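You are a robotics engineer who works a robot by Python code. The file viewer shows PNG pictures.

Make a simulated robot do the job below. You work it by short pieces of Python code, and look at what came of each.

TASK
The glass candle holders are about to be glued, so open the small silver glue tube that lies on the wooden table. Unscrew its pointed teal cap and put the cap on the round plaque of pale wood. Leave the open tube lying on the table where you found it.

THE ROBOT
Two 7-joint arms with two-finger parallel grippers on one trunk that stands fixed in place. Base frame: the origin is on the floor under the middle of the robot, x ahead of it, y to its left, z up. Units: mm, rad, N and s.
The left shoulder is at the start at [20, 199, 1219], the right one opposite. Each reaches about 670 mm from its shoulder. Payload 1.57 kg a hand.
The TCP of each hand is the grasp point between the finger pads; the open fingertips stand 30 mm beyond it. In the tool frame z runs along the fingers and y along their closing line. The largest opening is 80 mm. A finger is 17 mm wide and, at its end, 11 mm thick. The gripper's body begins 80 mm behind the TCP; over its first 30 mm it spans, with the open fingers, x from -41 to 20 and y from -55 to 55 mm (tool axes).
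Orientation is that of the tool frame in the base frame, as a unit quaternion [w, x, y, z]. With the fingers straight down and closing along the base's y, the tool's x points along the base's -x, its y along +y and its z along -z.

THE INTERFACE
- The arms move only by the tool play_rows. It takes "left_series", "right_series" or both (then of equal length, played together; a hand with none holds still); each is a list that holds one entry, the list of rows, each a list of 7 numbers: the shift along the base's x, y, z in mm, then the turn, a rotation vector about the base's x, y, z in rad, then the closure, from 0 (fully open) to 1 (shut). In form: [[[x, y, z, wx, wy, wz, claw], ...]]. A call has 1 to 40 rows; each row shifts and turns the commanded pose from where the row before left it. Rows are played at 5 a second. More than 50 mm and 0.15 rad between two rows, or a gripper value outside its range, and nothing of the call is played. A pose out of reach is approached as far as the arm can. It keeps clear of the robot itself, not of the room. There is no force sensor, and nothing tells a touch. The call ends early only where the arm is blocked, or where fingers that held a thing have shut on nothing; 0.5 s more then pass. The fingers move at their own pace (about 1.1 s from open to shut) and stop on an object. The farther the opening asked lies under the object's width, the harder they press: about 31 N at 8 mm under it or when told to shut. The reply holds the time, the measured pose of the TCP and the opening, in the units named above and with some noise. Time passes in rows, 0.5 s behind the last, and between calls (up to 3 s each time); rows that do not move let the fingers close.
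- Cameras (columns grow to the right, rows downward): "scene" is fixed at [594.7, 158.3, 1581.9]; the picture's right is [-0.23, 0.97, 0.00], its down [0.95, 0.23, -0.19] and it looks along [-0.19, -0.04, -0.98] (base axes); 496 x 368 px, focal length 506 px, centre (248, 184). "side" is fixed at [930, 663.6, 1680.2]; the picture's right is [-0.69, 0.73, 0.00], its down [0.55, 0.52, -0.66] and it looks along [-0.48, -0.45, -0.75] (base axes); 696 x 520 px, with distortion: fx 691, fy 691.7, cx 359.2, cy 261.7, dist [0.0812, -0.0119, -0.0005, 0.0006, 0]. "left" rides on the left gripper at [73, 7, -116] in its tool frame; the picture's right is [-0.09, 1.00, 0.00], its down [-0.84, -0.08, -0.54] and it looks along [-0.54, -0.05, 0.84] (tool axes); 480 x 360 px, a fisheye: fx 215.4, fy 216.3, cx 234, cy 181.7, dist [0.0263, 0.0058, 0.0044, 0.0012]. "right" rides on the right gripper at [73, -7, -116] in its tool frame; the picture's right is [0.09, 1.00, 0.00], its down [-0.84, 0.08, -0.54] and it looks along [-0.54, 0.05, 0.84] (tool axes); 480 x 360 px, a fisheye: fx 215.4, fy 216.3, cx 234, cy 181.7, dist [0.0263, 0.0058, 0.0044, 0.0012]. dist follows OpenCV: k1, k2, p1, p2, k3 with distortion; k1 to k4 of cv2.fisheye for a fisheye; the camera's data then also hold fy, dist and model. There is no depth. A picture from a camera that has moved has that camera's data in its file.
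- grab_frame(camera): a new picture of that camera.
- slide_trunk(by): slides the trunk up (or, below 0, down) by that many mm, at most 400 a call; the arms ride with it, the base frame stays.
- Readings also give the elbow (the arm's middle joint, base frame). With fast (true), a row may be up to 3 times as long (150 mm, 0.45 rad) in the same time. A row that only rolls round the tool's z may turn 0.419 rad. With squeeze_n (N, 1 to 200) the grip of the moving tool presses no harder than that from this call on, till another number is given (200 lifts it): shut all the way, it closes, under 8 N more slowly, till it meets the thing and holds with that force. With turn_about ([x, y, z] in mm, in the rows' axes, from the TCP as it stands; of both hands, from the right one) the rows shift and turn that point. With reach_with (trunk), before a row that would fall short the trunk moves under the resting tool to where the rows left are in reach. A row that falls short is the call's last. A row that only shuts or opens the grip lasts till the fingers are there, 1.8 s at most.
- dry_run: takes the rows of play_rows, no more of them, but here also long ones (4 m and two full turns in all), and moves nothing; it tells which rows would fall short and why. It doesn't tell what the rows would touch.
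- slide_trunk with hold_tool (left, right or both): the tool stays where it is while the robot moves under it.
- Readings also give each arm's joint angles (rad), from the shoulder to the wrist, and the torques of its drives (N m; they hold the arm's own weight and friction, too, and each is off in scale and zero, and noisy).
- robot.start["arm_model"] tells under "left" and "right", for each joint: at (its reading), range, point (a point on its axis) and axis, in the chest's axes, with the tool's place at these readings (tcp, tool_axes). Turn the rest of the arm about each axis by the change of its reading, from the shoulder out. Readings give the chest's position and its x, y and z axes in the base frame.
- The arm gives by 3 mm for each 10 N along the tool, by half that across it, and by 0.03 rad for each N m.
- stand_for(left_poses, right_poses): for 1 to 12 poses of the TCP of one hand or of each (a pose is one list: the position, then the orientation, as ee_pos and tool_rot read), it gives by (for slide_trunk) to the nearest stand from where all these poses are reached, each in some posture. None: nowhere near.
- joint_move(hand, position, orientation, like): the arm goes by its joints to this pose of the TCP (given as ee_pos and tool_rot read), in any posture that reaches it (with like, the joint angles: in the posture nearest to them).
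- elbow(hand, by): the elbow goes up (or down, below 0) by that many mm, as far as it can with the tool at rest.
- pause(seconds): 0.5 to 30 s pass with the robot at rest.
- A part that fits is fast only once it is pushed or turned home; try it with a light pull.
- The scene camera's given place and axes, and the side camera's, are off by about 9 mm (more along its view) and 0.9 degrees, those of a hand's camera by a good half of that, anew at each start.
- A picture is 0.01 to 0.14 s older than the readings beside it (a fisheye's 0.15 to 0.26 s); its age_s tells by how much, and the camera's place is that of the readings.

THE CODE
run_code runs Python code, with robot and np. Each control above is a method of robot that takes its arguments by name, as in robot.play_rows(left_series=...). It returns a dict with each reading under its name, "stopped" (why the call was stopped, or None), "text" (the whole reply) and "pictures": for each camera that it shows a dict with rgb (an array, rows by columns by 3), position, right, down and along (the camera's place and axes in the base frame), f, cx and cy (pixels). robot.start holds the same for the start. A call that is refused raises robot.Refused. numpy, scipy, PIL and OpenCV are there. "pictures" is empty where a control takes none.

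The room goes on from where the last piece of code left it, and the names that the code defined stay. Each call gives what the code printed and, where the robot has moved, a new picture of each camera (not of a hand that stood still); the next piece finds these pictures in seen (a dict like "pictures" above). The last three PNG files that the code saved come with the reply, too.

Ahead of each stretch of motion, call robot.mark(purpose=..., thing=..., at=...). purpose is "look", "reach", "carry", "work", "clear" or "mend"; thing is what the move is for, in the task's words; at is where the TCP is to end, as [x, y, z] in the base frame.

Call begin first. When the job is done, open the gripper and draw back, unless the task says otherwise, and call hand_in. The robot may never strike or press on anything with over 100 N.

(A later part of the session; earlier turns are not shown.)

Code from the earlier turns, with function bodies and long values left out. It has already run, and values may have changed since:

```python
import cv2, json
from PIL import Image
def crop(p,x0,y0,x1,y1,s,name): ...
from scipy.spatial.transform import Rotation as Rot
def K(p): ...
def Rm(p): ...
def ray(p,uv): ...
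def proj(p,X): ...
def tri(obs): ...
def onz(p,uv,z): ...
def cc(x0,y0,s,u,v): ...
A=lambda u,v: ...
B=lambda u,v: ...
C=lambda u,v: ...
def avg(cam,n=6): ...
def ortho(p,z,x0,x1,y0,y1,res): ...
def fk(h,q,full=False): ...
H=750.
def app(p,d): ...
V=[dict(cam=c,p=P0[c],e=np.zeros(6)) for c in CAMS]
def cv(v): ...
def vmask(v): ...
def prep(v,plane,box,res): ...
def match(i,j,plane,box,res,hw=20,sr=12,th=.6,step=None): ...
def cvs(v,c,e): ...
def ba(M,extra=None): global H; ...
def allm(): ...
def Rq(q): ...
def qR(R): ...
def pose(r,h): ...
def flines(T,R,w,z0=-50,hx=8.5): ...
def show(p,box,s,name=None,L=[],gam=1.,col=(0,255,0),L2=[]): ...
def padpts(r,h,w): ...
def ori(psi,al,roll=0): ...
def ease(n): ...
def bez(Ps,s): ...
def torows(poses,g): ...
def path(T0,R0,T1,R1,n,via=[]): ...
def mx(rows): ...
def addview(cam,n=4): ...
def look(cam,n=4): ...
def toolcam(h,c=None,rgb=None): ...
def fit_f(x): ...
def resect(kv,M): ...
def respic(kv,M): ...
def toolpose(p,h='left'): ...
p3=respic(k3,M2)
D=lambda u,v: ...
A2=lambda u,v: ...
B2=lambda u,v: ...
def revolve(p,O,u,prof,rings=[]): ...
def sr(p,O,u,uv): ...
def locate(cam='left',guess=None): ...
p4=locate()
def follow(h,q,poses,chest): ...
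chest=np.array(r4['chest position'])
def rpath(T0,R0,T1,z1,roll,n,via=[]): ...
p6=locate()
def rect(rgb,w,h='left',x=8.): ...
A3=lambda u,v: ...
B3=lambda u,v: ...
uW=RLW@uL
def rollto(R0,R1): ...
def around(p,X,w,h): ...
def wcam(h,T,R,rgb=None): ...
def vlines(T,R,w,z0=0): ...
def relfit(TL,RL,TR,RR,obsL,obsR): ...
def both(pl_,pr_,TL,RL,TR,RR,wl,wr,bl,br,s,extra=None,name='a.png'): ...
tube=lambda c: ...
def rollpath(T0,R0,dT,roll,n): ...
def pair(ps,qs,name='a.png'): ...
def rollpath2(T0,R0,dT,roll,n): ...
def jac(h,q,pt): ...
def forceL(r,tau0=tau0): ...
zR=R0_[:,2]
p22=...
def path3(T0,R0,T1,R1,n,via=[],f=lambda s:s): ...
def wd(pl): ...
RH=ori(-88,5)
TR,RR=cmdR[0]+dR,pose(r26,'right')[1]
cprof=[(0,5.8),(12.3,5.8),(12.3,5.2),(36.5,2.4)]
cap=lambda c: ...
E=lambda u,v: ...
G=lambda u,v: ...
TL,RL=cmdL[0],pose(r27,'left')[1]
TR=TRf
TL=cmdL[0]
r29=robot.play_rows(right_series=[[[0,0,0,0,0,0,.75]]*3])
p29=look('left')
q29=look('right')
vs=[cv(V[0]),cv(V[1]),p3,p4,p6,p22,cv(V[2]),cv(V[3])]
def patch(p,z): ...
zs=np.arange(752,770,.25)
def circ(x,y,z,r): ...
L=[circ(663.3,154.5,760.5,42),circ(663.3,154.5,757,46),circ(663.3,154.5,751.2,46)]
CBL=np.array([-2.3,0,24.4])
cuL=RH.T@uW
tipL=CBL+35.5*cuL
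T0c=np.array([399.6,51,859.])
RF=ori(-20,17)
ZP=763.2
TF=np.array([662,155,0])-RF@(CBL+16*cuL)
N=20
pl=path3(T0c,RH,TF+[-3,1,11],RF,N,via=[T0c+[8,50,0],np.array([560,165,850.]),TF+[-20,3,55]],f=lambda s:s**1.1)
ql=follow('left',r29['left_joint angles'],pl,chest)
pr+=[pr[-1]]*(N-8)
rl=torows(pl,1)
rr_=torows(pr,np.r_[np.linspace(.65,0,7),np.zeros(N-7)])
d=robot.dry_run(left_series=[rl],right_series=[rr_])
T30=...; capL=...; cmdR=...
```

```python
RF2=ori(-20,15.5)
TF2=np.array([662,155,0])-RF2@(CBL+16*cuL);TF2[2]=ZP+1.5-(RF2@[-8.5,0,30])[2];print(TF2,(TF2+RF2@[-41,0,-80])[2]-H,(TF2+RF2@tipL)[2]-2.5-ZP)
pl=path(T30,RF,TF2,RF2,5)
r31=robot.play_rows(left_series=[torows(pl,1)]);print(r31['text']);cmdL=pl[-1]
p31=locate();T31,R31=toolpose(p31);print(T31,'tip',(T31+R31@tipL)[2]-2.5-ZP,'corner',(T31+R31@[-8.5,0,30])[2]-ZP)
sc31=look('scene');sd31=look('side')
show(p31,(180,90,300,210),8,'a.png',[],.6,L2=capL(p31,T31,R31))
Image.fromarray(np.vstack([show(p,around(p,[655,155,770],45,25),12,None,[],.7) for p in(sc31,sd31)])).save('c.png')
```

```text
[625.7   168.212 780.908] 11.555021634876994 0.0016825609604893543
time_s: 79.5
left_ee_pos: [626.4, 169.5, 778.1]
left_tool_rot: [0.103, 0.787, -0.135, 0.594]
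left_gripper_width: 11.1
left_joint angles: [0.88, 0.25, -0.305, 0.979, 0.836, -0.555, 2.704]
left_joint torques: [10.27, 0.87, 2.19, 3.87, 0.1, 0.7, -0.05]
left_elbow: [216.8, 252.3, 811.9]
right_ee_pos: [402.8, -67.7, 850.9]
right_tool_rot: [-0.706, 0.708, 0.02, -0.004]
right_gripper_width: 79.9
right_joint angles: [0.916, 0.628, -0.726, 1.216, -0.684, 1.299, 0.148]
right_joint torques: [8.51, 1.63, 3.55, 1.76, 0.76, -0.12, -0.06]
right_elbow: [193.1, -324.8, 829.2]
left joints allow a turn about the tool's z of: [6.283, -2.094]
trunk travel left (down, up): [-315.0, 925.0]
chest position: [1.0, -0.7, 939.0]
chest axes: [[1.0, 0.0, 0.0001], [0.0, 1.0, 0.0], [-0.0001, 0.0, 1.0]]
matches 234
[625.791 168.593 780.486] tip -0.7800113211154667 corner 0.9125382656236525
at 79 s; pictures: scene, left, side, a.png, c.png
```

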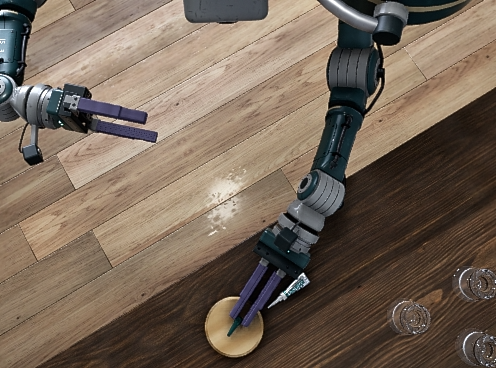

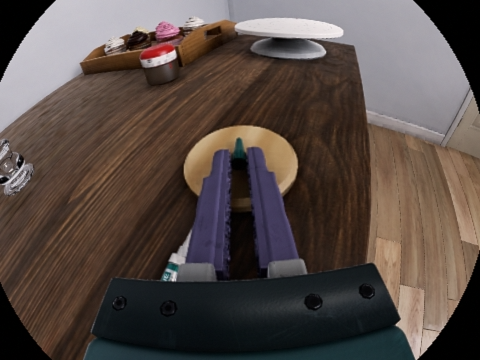

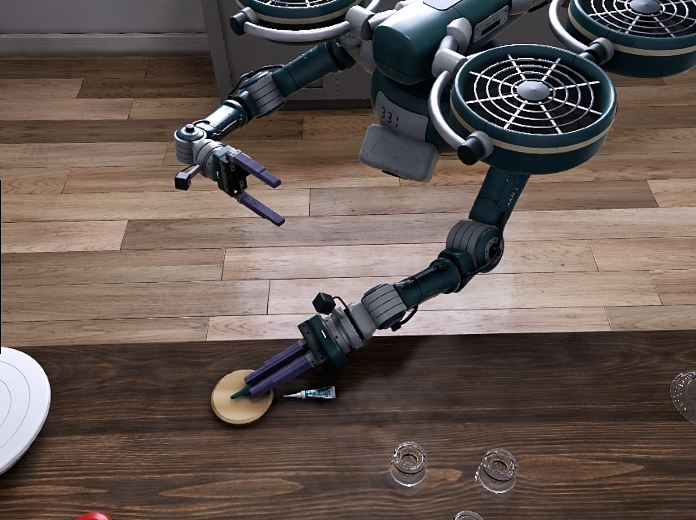

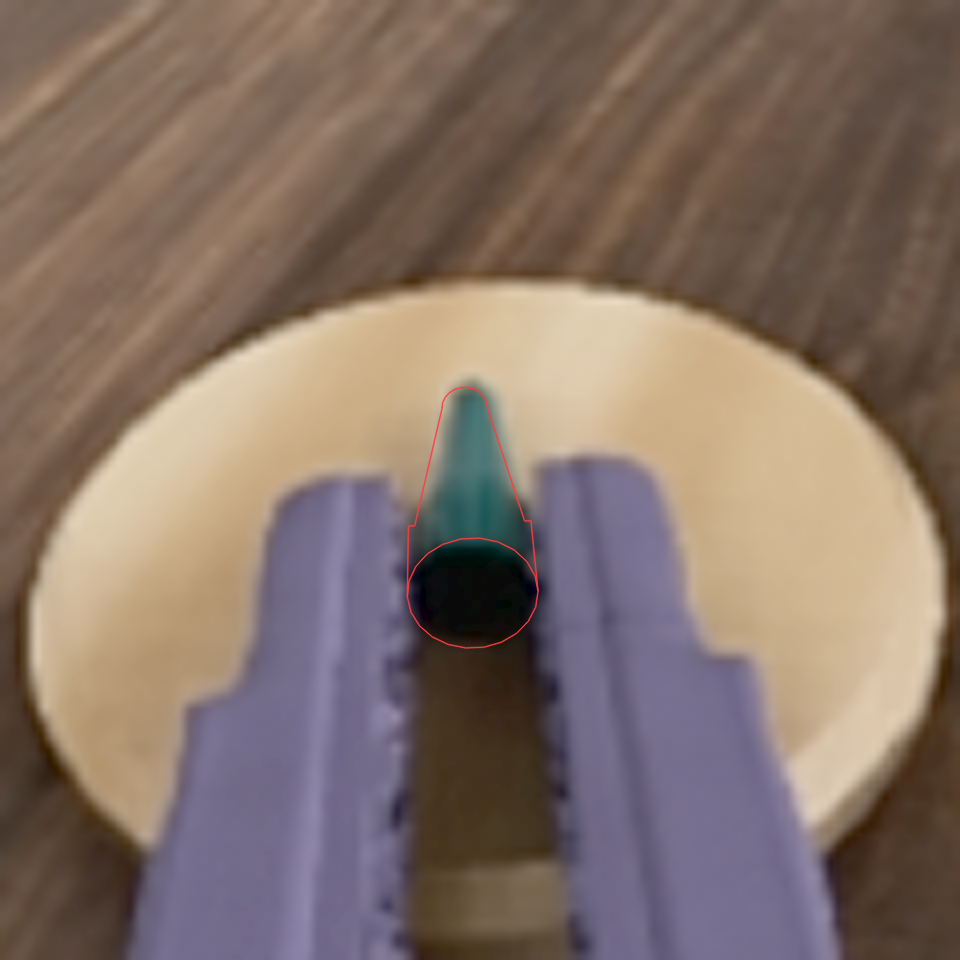

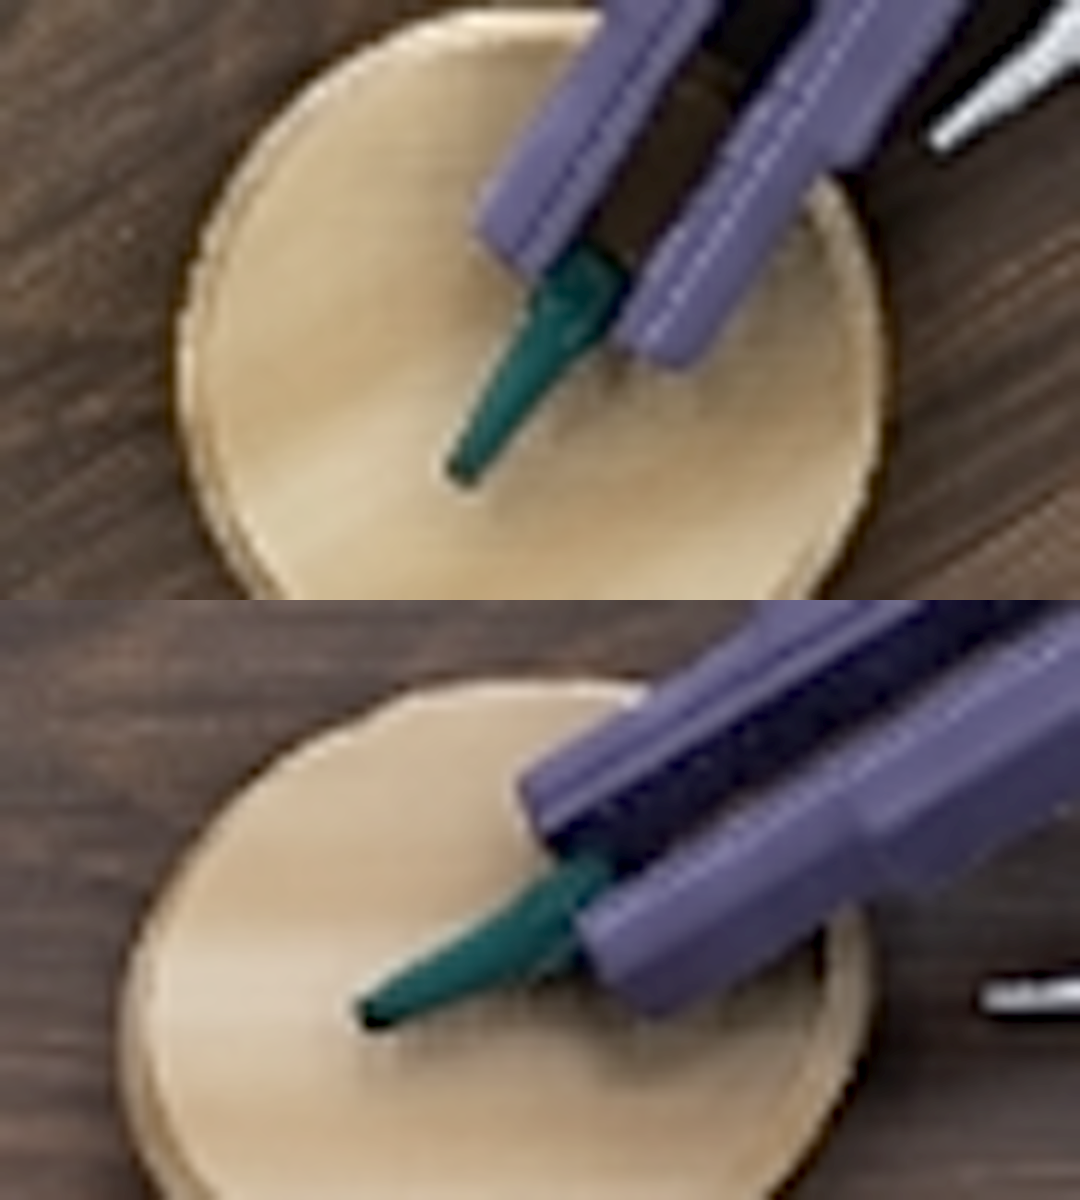

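```python
robot.mark(purpose='clear',thing='teal cap',at=[float(v) for v in TF2.round()])
r32=robot.play_rows(left_series=[[[0,0,0,0,0,0,.76]]*3]);print(r32['left_gripper_width'],r32['stopped'],r32['time_s'])
p32=look('left');sc32=look('scene');sd32=look('side')
show(p32,(180,90,300,210),8,'a.png',[],.6)
Image.fromarray(np.vstack([show(p,around(p,[655,155,770],45,25),12,None,[],.7) for p in(sc32,sd32)])).save('c.png')
```

```text
19.2 None 80.6
at 81 s; pictures: scene, left, side, a.png, c.png
```

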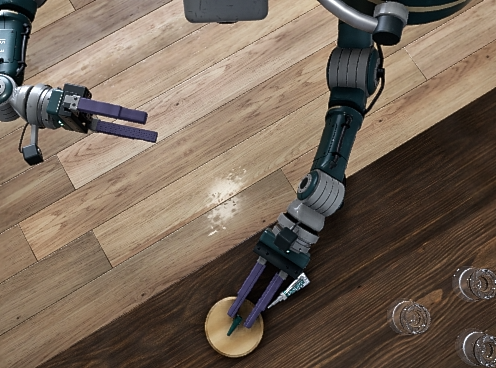

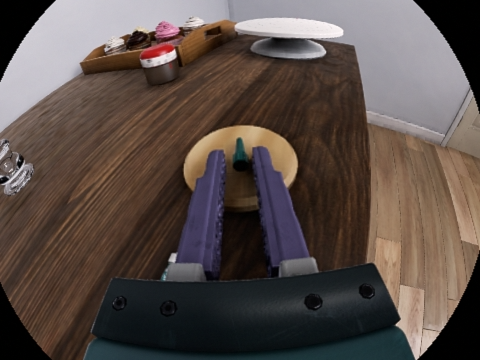

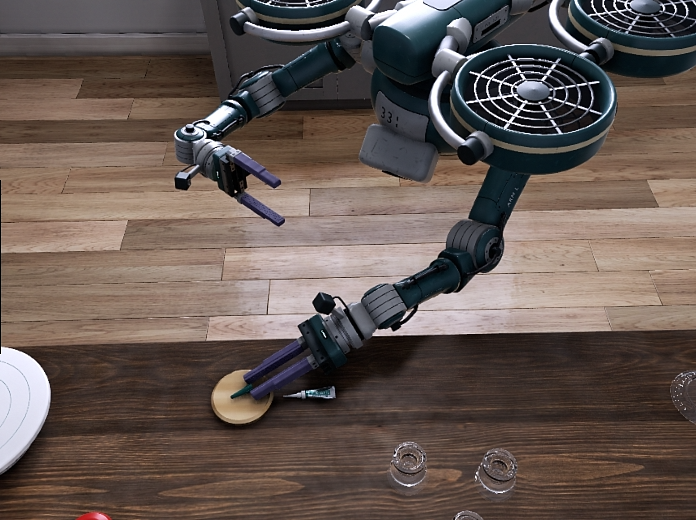

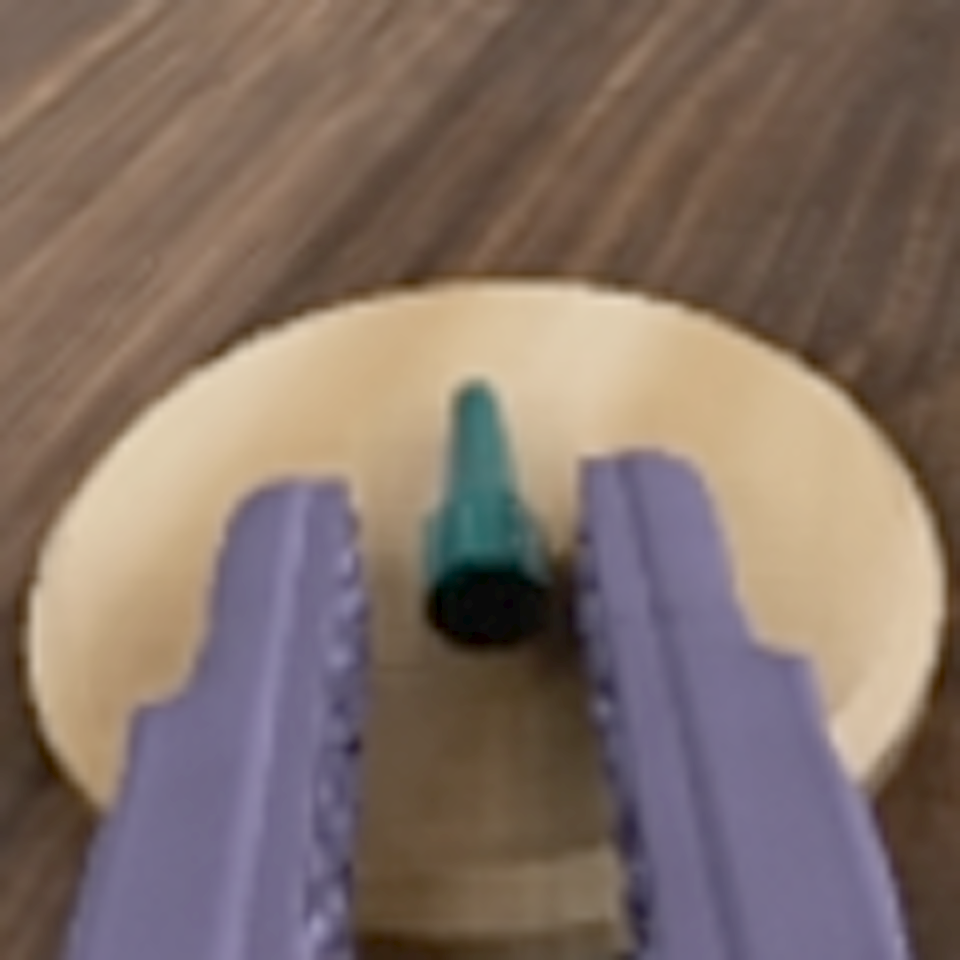

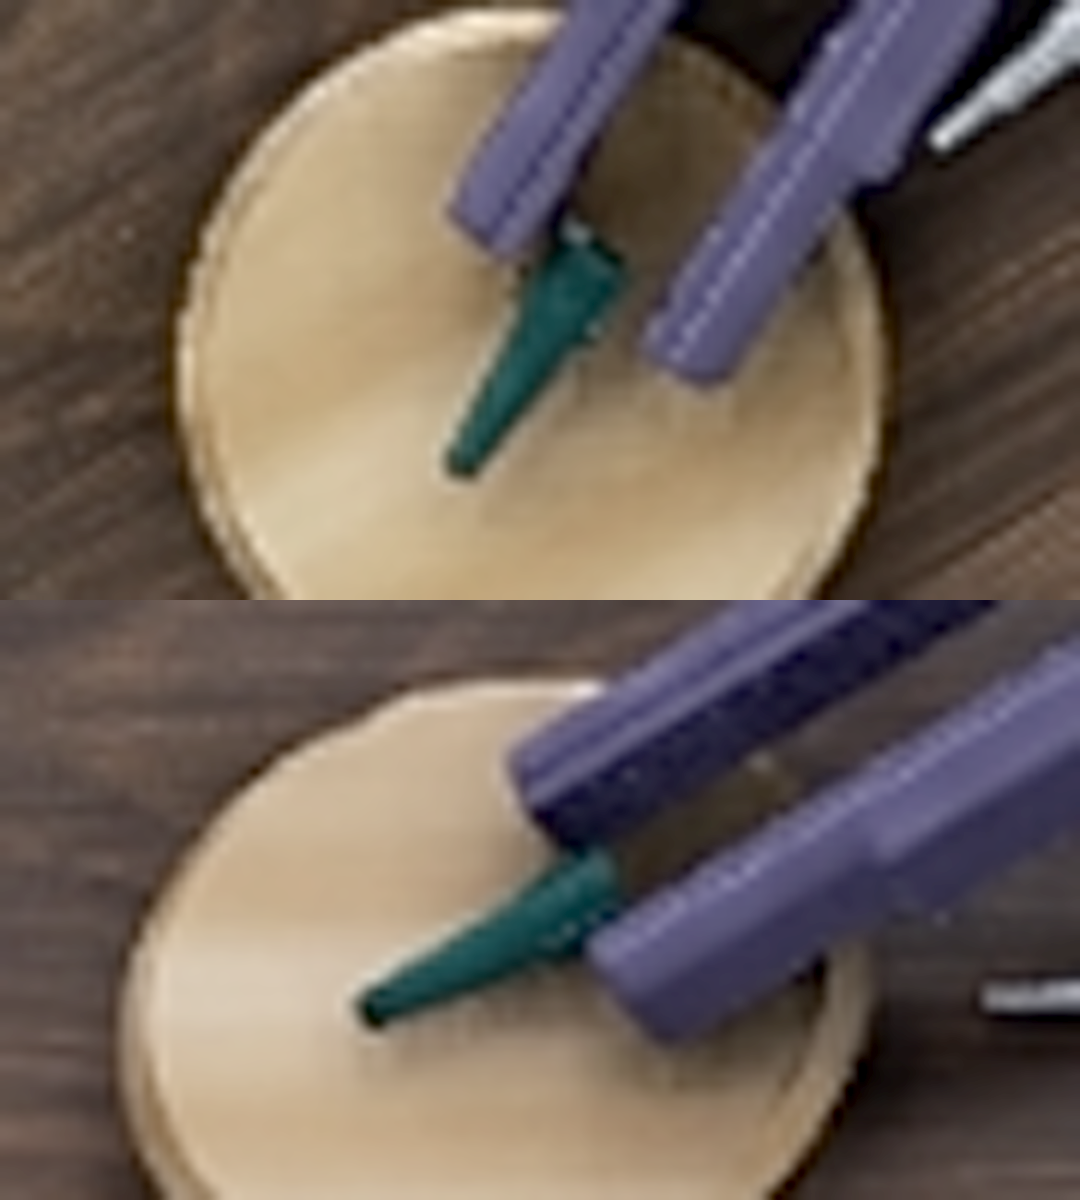

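```python
r=robot.pause(seconds=0.8)
p33=look('left')
def capc(p):
    im=p['rgb'][130:180,228:254].astype(float);w=np.clip(im[...,1]-im[...,0]-5,0,None);Y,X=np.mgrid[130:180,228:254];return (w*X).sum()/w.sum(),(w*Y).sum()/w.sum()
print(capc(p31),capc(p32),capc(p33))
Image.fromarray(np.hstack([show(p,(210,120,275,190),9,None,[],.6) for p in(p32,p33)])).save('a.png')
```

```text
(np.float64(238.94563702258154), np.float64(149.80289935879566)) (np.float64(239.50675381263616), np.float64(151.51633986928104)) (np.float64(239.72115161365218), np.float64(151.4495008126306))
at 81 s; pictures: scene, side, a.png
```

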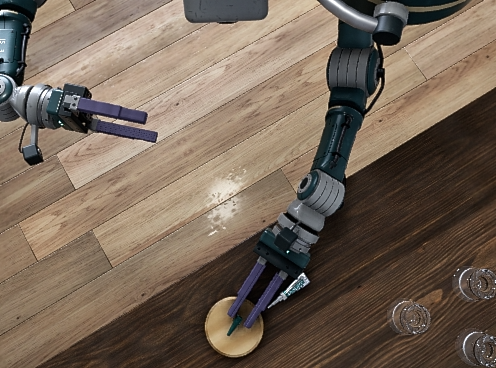

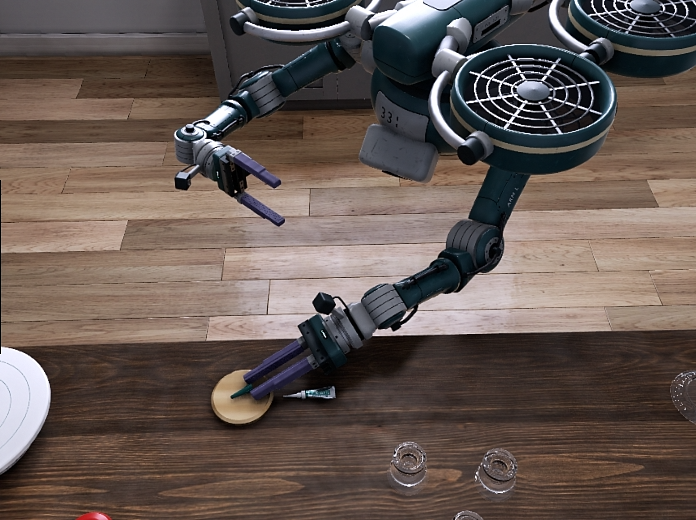

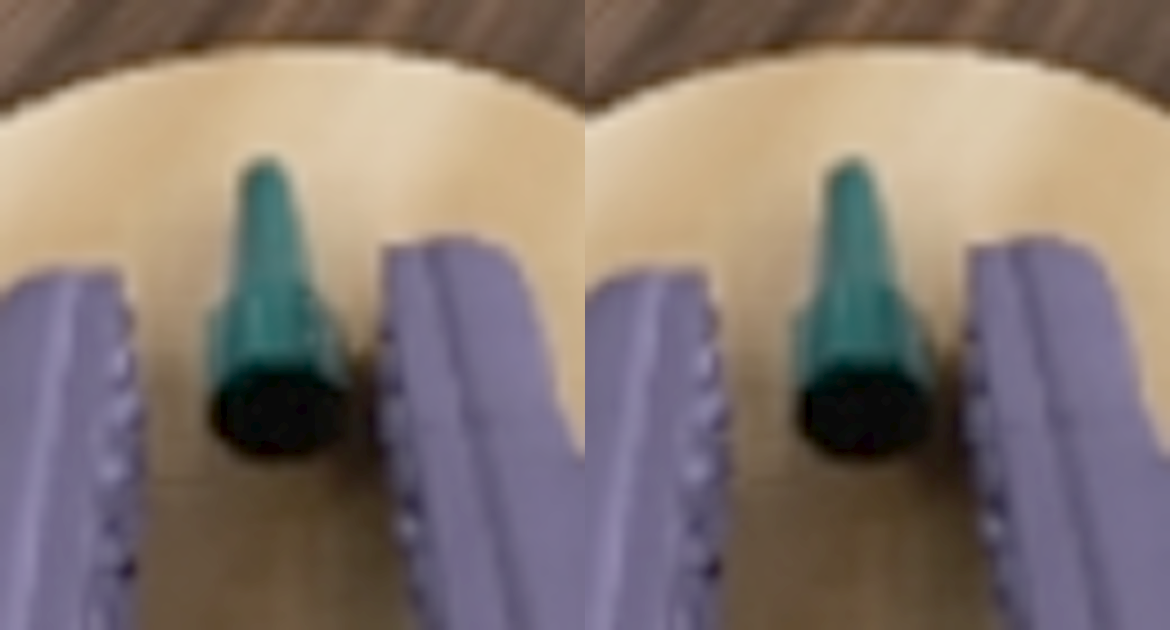

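```python
TE=TF2+[-115,35,100];RE=ori(-27,16)
pl=path3(TF2,RF2,TE,RE,11,via=[TF2+[-25,9,60]],f=lambda s:s*s)
rl=torows(pl,[.76,.76,.65,.5,.35,.2,.05,0,0,0,0]);print(mx(rl),wd(pl));d=robot.dry_run(left_series=[rl]);print(d['text'])
if d['text'].startswith('every row'):
    robot.mark(purpose='clear',thing='teal cap',at=[float(v) for v in TE.round()])
    r34=robot.play_rows(left_series=[rl]);print(r34['text'])
    sc34=look('scene');sd34=look('side')
    Image.fromarray(np.vstack([show(p,(195,255,496,368),4,None,[],.8) for p in(cv(V[0]),sc34)])).save('a.png')
    Image.fromarray(np.vstack([show(p,(200,360,345,430),8,None,[],.8) for p in(cv(V[1]),sd34)])).save('b.png')
```

```text
(11, np.float64(21.443262808955694), np.float64(0.023073895813384163)) [430. 428. 423. 413. 402. 390. 377. 364. 349. 336. 328. 325.]
every row is in reach
time_s: 84.0
left_ee_pos: [511.7, 204.6, 878.1]
left_tool_rot: [0.14, 0.779, -0.181, 0.584]
left_gripper_width: 79.8
left_joint angles: [0.665, 0.265, 0.171, 1.805, 0.789, -1.326, 2.777]
left_joint torques: [8.5, 2.5, 1.3, 2.73, 0.32, 0.91, -0.06]
left_elbow: [179.4, 266.9, 776.6]
right_ee_pos: [402.6, -68.0, 850.5]
right_tool_rot: [-0.706, 0.708, 0.02, -0.004]
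right_gripper_width: 79.9
right_joint angles: [0.915, 0.627, -0.726, 1.213, -0.684, 1.3, 0.145]
right_joint torques: [8.6, 1.76, 3.64, 1.88, 0.77, -0.14, -0.08]
right_elbow: [192.7, -325.3, 832.6]
left joints allow a turn about the tool's z of: [6.283, -0.873]
trunk travel left (down, up): [-315.0, 925.0]
chest position: [1.0, 0.3, 939.7]
chest axes: [[1.0, 0.0, 0.0], [0.0, 1.0, 0.0], [0.0, 0.0, 1.0]]
at 84 s; pictures: scene, left, side, a.png, b.png
```

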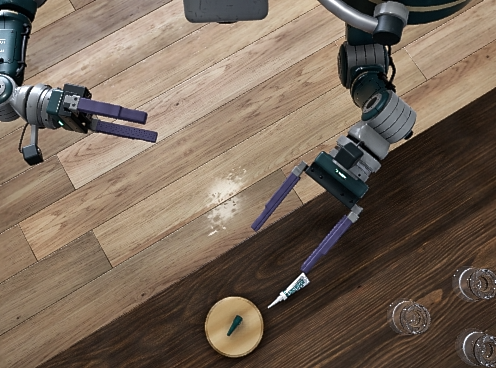

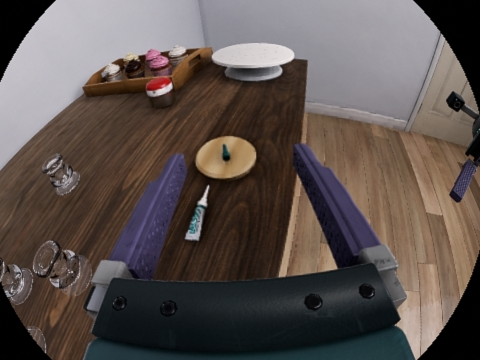

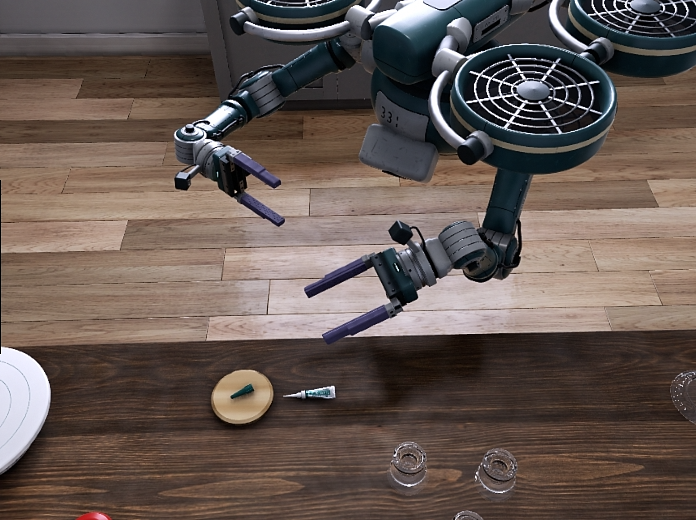

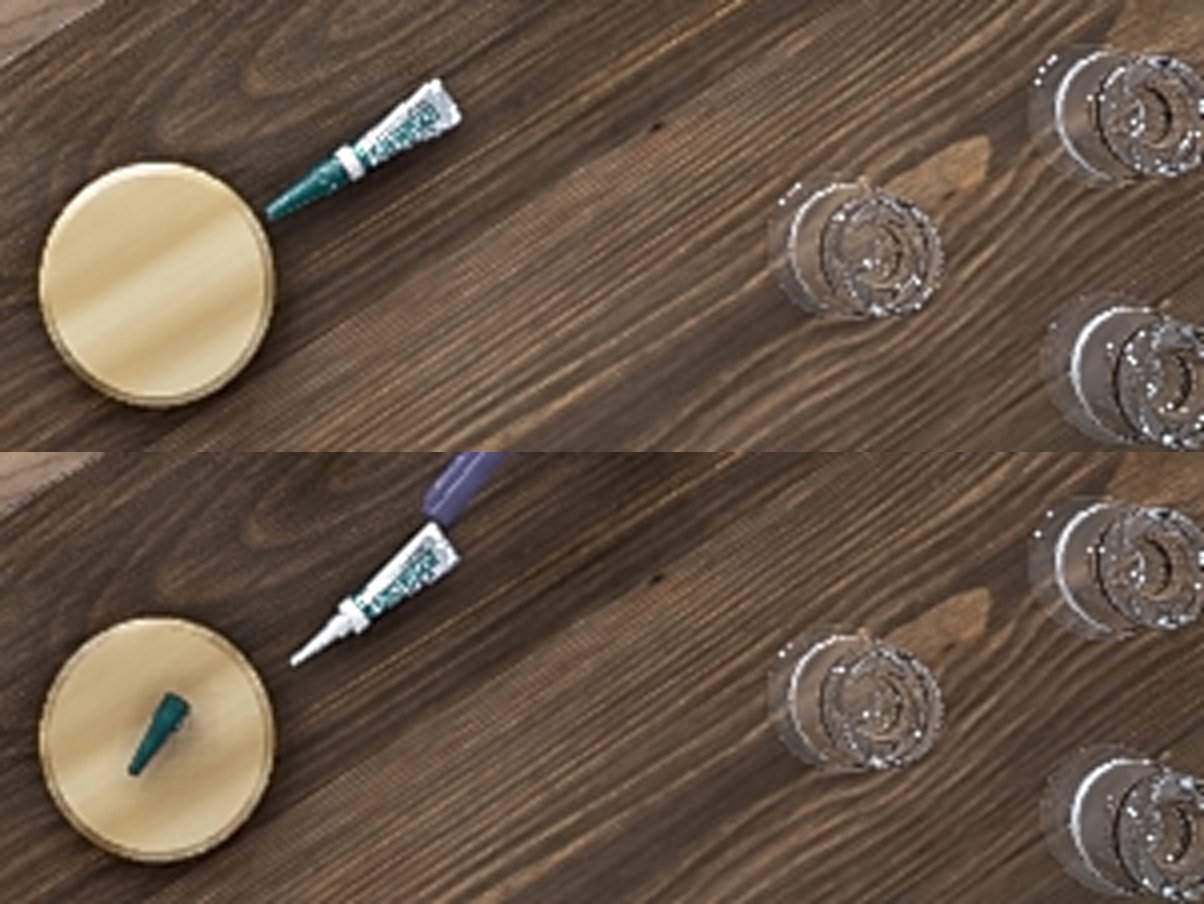

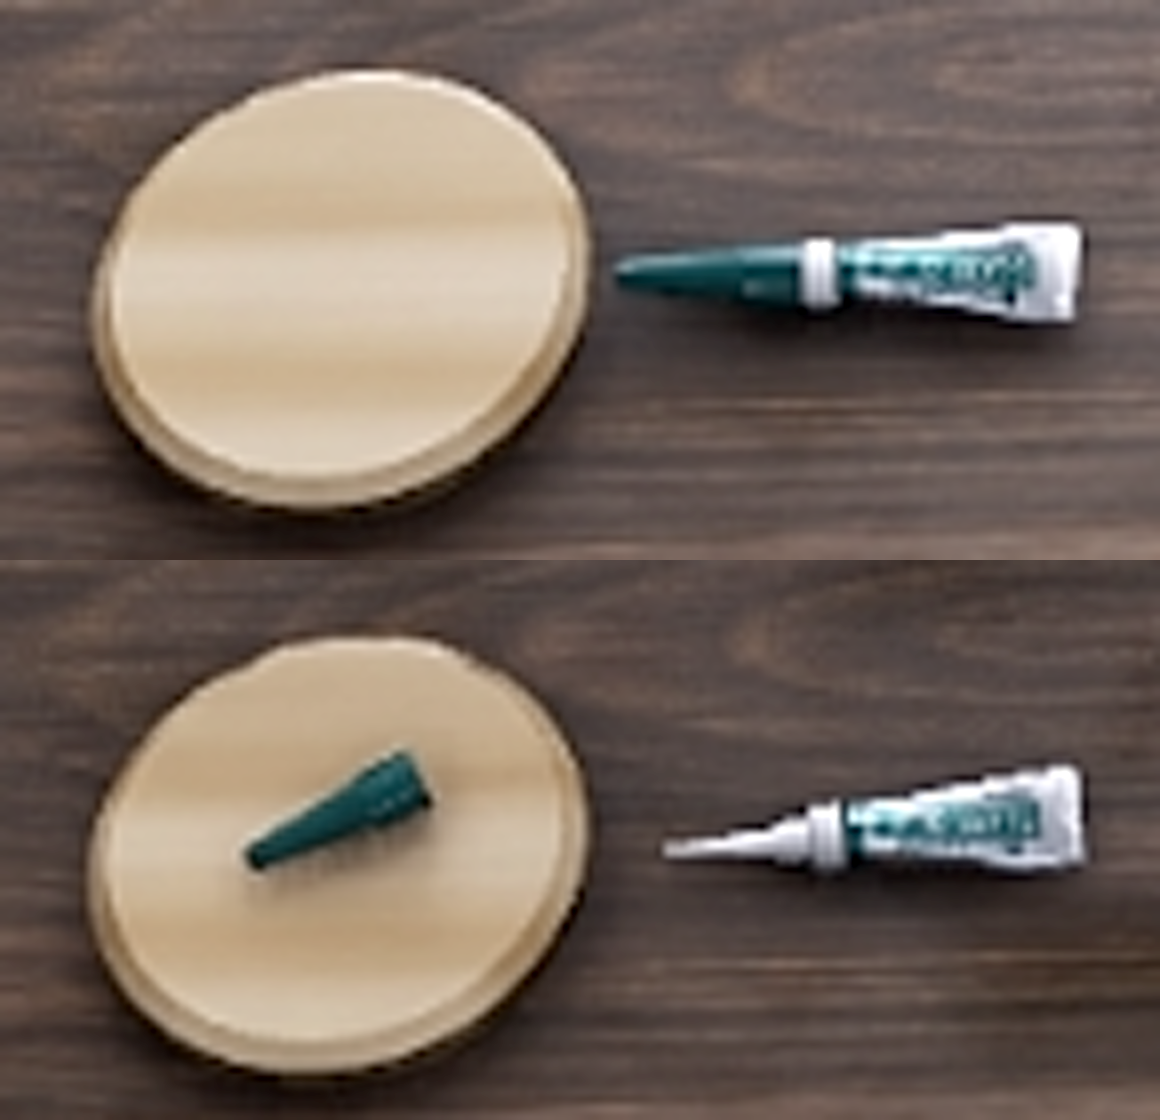

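Request:
hand_in()

```text
Handed in.
```

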